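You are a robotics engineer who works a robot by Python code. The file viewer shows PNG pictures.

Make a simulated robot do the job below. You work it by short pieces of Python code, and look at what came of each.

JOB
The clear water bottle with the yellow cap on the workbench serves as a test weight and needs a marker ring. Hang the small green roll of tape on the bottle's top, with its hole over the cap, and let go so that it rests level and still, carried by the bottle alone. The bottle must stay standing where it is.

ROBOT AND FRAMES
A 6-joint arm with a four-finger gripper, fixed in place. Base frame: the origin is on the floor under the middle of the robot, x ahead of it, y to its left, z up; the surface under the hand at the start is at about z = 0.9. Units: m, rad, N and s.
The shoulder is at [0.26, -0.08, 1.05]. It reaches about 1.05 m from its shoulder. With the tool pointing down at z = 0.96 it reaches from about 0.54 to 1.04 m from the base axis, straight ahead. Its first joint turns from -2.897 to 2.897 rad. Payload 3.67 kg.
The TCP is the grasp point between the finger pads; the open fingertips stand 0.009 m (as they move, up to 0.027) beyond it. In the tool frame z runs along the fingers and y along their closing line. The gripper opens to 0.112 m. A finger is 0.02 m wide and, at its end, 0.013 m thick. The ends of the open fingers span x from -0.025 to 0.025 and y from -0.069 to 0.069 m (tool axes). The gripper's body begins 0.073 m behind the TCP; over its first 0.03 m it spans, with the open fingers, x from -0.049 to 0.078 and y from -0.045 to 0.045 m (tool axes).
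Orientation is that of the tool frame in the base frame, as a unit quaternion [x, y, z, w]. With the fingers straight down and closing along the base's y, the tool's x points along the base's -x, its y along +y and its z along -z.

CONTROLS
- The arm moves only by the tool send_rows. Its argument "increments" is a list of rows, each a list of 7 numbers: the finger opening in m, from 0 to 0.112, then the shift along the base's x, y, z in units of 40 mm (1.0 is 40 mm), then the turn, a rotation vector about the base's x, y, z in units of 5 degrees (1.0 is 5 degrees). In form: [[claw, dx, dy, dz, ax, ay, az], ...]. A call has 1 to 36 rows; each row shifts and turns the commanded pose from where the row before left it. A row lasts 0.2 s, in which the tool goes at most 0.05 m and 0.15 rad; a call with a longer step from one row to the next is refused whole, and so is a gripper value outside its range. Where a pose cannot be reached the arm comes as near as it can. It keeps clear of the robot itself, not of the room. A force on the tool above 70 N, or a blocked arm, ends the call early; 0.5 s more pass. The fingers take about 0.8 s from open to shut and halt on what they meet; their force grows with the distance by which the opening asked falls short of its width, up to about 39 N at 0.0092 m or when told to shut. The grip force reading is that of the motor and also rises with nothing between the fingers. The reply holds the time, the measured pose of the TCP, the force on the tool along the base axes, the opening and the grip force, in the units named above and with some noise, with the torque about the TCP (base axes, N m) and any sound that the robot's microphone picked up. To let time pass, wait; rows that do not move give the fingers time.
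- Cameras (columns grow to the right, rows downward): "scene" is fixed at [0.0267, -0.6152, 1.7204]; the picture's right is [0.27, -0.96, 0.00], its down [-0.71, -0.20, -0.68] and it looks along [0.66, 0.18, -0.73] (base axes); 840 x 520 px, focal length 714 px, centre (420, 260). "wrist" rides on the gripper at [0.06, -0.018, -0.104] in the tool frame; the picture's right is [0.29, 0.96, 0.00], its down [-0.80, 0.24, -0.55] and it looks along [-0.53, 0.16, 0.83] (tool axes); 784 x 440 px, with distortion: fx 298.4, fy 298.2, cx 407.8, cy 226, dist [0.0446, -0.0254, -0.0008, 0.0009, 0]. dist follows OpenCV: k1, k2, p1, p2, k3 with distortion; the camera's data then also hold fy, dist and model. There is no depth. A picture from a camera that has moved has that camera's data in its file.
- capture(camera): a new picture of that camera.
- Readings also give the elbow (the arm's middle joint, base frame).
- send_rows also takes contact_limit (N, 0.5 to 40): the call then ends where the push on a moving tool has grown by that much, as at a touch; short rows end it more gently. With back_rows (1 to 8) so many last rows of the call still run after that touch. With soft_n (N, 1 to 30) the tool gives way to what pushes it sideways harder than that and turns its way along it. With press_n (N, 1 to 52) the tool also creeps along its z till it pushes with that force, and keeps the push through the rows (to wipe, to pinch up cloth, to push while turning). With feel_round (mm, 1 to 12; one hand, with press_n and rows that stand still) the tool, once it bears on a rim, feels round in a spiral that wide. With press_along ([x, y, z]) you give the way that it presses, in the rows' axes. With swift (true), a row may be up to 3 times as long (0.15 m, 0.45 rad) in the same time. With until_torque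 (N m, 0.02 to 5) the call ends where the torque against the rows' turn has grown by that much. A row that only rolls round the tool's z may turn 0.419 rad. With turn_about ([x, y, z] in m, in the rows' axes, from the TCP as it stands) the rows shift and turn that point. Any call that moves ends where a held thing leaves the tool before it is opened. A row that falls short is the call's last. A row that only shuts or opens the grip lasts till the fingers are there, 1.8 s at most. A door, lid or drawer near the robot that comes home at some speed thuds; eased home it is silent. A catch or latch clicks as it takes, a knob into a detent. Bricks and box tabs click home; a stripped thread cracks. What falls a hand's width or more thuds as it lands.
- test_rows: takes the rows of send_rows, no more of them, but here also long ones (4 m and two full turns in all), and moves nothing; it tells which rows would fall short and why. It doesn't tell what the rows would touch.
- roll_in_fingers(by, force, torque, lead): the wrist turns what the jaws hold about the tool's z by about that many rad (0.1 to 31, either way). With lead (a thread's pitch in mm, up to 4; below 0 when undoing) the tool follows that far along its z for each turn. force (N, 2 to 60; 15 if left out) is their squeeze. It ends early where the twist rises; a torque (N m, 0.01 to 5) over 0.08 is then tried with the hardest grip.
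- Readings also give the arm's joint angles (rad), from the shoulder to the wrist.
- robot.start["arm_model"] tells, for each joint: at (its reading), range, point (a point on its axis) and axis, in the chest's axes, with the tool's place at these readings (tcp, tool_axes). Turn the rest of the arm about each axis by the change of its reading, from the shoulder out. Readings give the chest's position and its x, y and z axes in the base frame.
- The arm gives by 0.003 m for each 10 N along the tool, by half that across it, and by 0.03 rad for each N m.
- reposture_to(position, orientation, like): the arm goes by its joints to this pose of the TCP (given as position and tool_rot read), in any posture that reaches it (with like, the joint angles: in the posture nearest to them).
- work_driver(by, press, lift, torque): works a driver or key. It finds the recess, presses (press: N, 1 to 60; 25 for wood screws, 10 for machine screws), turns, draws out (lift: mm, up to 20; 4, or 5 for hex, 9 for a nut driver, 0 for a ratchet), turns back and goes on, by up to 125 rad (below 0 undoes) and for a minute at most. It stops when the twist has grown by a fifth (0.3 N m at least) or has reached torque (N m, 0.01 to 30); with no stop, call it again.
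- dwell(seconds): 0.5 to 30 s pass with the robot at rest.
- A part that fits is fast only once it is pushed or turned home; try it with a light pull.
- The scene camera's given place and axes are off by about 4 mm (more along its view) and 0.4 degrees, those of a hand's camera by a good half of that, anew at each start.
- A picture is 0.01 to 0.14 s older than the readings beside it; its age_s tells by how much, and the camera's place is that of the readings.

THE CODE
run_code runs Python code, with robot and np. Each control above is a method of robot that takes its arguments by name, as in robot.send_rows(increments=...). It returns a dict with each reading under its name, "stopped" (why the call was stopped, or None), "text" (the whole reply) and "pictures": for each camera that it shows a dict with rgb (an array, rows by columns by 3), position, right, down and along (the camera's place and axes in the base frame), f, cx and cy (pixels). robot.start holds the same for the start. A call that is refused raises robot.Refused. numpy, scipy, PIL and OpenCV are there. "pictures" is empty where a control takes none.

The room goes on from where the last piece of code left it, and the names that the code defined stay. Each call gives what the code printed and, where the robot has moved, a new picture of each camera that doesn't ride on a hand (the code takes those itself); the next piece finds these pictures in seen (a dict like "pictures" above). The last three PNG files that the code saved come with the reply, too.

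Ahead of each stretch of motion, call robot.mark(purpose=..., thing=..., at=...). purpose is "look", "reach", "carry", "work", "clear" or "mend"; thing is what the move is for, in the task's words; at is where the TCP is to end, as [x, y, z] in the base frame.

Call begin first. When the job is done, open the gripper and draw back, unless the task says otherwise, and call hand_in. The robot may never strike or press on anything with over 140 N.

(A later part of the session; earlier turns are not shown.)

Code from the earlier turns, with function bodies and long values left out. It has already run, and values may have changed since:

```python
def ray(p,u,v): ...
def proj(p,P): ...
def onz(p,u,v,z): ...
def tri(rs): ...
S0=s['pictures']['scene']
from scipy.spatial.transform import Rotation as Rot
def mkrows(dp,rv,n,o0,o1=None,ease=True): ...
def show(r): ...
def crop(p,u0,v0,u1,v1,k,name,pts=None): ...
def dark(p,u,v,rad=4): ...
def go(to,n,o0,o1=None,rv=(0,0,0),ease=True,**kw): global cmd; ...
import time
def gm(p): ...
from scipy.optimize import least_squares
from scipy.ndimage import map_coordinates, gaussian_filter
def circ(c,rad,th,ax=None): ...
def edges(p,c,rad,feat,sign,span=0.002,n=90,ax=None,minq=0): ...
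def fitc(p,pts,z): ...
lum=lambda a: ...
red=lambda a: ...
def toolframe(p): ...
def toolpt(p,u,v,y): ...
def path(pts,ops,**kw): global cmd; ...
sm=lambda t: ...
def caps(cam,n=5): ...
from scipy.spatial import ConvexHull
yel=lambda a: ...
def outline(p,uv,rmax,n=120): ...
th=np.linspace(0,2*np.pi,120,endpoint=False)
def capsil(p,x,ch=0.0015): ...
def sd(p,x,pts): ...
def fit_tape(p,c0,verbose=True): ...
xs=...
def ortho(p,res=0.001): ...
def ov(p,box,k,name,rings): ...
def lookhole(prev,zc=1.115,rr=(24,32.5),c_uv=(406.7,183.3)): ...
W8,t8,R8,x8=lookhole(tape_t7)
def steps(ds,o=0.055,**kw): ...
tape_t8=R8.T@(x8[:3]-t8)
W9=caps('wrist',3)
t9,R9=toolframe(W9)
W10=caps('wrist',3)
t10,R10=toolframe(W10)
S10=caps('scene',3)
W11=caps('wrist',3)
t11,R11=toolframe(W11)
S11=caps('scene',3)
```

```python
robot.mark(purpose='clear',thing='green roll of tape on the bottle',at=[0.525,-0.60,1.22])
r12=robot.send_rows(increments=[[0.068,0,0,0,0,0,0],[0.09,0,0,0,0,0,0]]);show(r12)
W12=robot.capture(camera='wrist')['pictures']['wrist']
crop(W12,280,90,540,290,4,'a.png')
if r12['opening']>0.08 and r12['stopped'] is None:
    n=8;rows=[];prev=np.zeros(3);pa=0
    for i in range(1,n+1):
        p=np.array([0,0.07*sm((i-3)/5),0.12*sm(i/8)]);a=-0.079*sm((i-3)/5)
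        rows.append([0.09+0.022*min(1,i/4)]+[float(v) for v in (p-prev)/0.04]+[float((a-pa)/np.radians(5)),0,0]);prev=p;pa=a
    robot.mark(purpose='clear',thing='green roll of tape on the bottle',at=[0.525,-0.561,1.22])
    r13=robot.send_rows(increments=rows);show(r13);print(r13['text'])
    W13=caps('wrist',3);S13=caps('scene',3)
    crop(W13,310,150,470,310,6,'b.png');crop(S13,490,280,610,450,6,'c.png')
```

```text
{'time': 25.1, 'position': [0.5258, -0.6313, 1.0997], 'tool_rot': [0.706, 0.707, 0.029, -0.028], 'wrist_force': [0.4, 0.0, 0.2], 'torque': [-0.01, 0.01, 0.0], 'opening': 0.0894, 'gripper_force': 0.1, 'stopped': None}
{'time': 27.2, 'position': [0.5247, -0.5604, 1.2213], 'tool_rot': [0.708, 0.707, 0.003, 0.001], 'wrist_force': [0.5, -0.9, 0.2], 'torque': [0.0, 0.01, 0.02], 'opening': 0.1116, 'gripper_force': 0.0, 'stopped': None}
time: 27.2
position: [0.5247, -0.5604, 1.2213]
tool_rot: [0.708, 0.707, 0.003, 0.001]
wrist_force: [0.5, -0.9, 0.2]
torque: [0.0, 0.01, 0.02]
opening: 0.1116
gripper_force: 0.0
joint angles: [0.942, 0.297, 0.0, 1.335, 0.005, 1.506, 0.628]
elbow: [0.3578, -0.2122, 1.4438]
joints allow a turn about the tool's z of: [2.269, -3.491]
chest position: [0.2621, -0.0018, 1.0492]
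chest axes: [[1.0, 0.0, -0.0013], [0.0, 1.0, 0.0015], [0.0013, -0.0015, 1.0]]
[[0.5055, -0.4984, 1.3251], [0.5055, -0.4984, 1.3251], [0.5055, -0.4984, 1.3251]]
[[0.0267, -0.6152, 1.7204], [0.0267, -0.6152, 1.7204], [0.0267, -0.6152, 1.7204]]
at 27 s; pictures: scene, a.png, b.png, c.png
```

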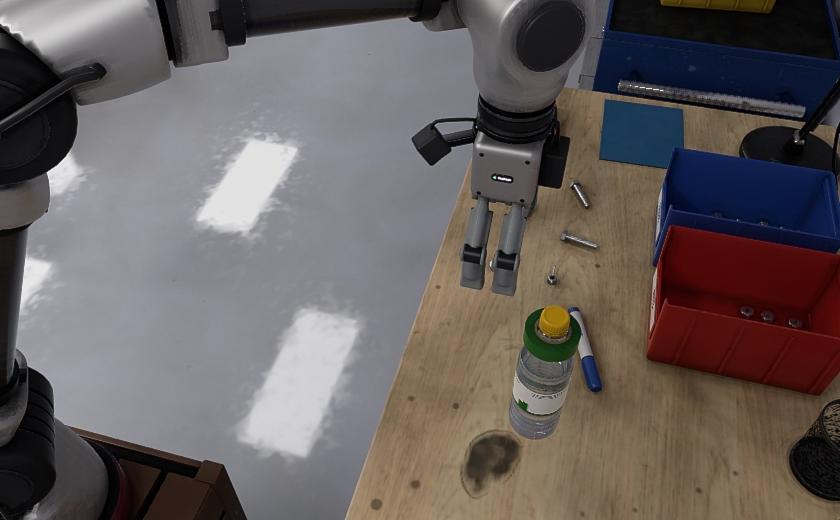

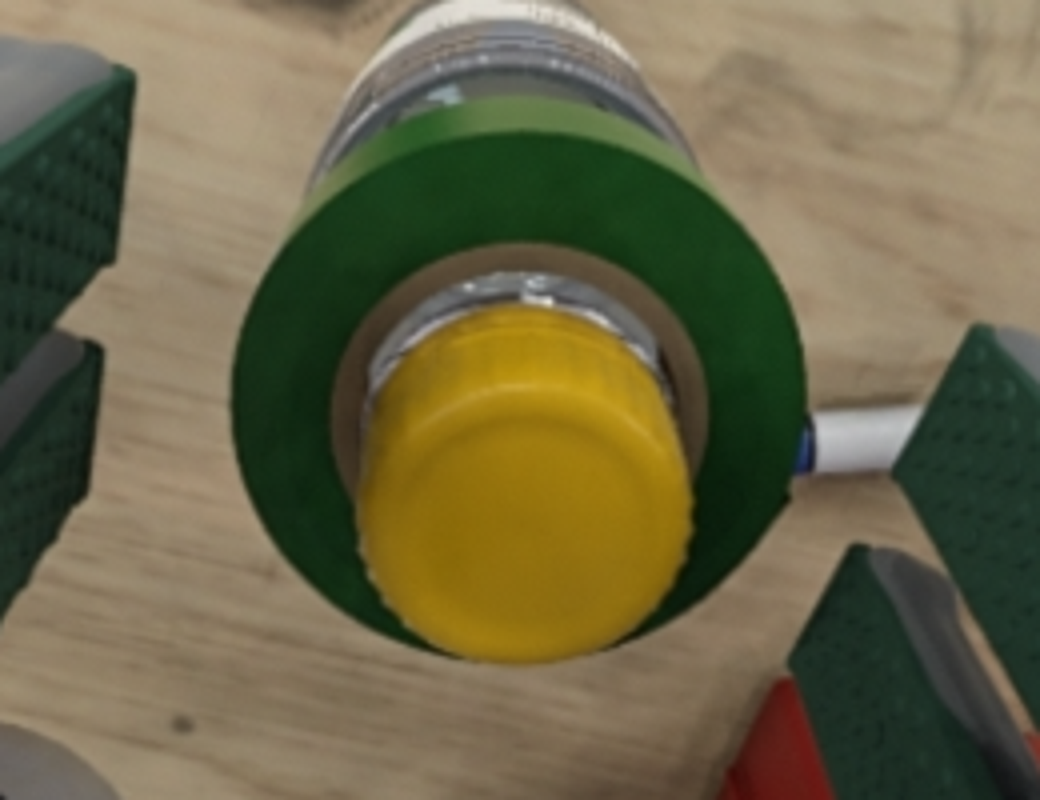

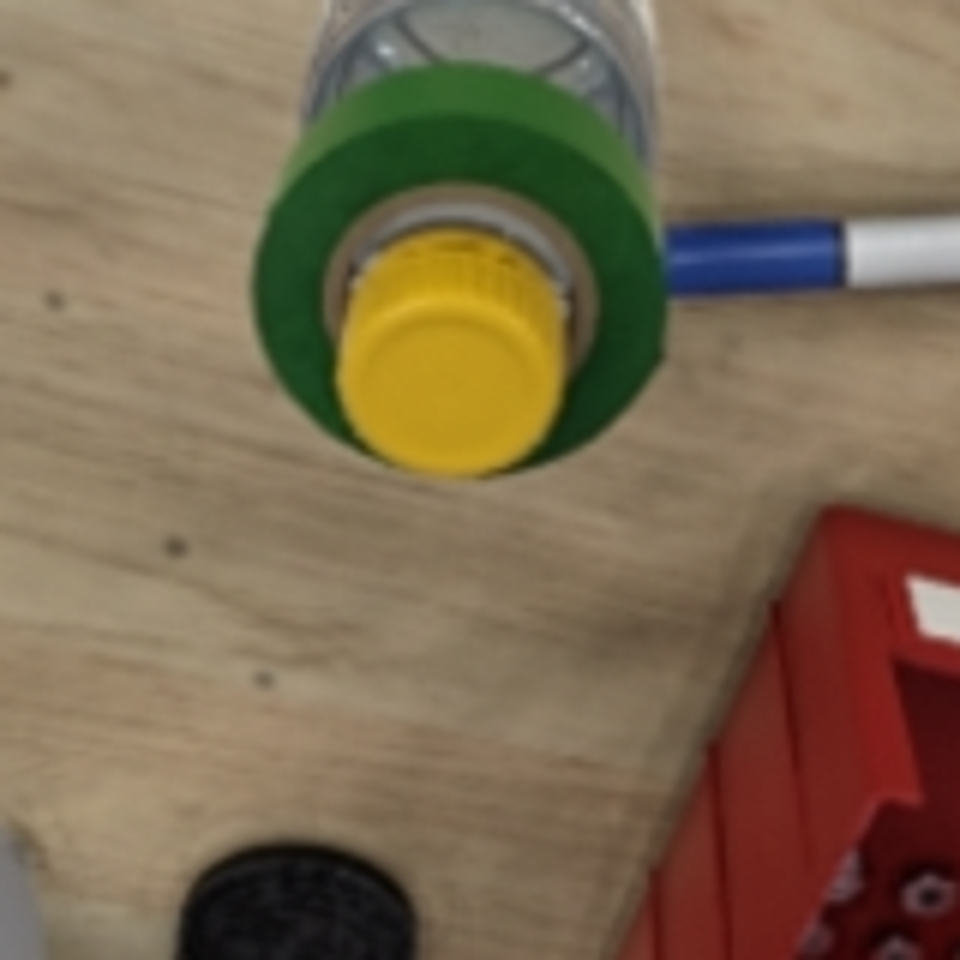

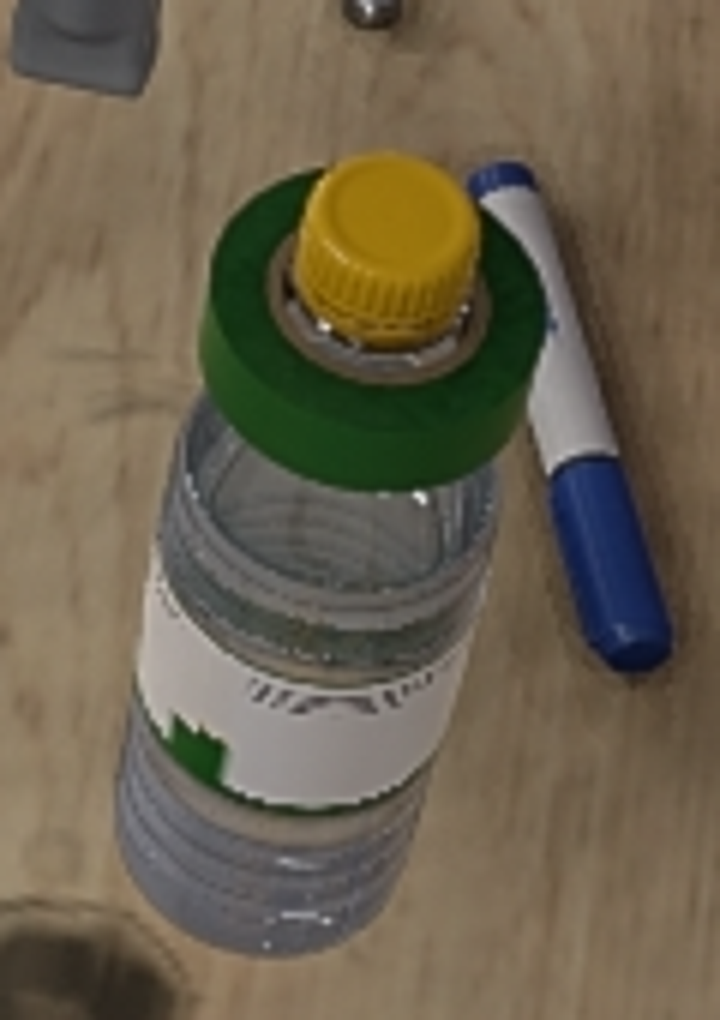

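```python
time.sleep(1.5)
S14=caps('scene',3);W14=caps('wrist',3)
print('change',np.abs(S14['rgb'][295:440,505:590].astype(int)-S13['rgb'][295:440,505:590]).mean())
for p in (S0,S14):
    a=p['rgb'].astype(int);m=(a[...,0]-a[...,2]>90)&(a[...,1]-a[...,2]>70);m[:290]=0;y,x=np.nonzero(m);print('cap px',x.min(),x.max(),y.min(),y.max())
print('bottle base change',np.abs(S14['rgb'][385:440,505:575].astype(int)-S0['rgb'][385:440,505:575]).mean())
def tilt(p,c0,box,name):
    a=p['rgb'].astype(float);G=a[...,1]-np.maximum(a[...,0],a[...,2])
    cu=proj(p,c0-[0,0,0.009])[0];R_=np.linalg.norm(proj(p,c0+0.031*np.array(p['right']))[0]-proj(p,c0)[0]);pts=[]
    for t in np.linspace(0,2*np.pi,120,endpoint=False):
        rs=np.arange(0.75*R_,1.3*R_,0.05);v=map_coordinates(G,[cu[1]+rs*np.sin(t),cu[0]+rs*np.cos(t)],order=1)
        if v.max()>15 and v[-1]<5:
            i=np.nonzero(v>(v.max()+v[-1])/2)[0].max();pts.append(cu+rs[i]*np.array([np.cos(t),np.sin(t)]))
    pts=np.array(pts)
    def sil(x):
        R=Rot.from_rotvec([x[3],x[4],0]).as_matrix();ax=(R[:,0],R[:,1])
        return proj(p,np.vstack([circ(x[:3],0.031,th,ax),circ(x[:3]-R[:,2]*0.0185,0.031,th,ax)]))
    def f(x):
        H=ConvexHull(sil(x));return (pts@H.equations[:,:2].T+H.equations[:,2]).max(1)
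    o=least_squares(f,np.r_[c0,0.001,0.001],loss='cauchy',f_scale=0.3,x_scale=[.001]*3+[.02]*2)
    print(o.x[:3].round(4),'tilt deg',np.degrees(o.x[3:]).round(1));crop(p,*box,8,name,[sil(o.x)])
c0=np.array([0.5245,-0.628,1.091])
tilt(W14,c0,(335,145,435,245),'a.png');tilt(dict(S14,cx=420+xs.x[0],cy=260+xs.x[1]),c0,(505,285,605,385),'b.png')
```

```text
[[0.0267, -0.6152, 1.7204], [0.0267, -0.6152, 1.7204], [0.0267, -0.6152, 1.7204]]
[[0.5055, -0.4984, 1.3251], [0.5055, -0.4984, 1.3251], [0.5055, -0.4984, 1.3251]]
change 0.5858012170385396
cap px 540 568 306 336
cap px 540 568 306 333
bottle base change 1.7032900432900433
[ 0.5256 -0.6284  1.0885] tilt deg [0.2 1.2]
[ 0.5345 -0.6278  1.0786] tilt deg [-0.6 -0.1]
at 27 s; pictures: a.png, b.png
```

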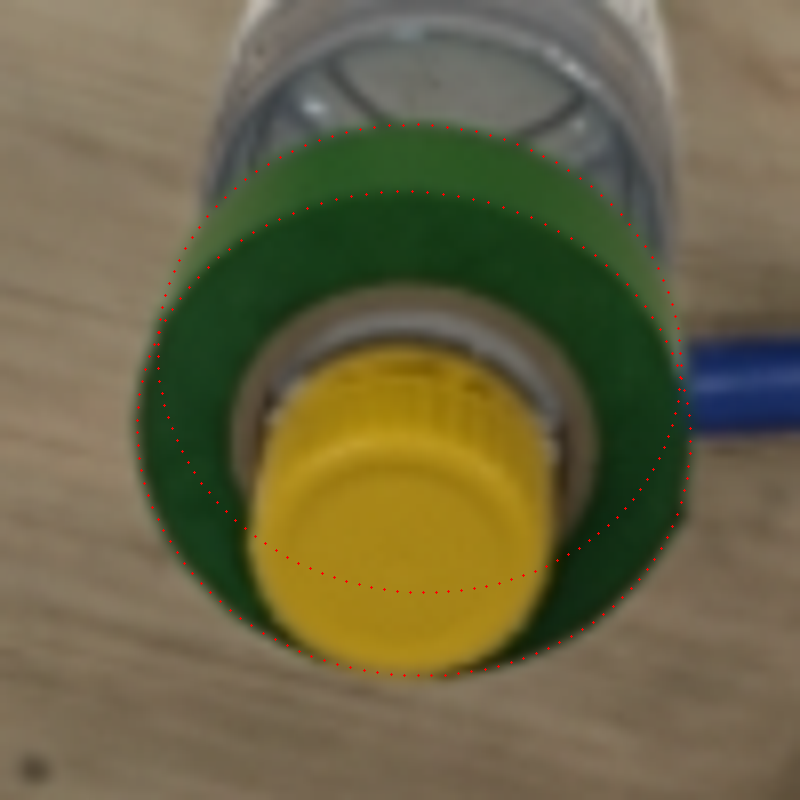

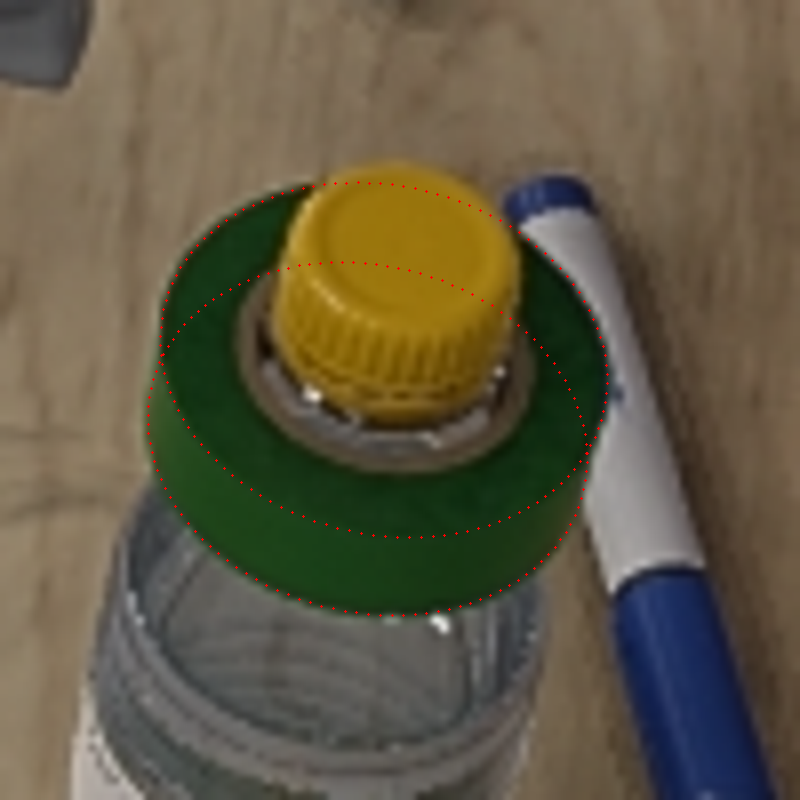

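Request:
hand_in()

```text
Handed in.
```

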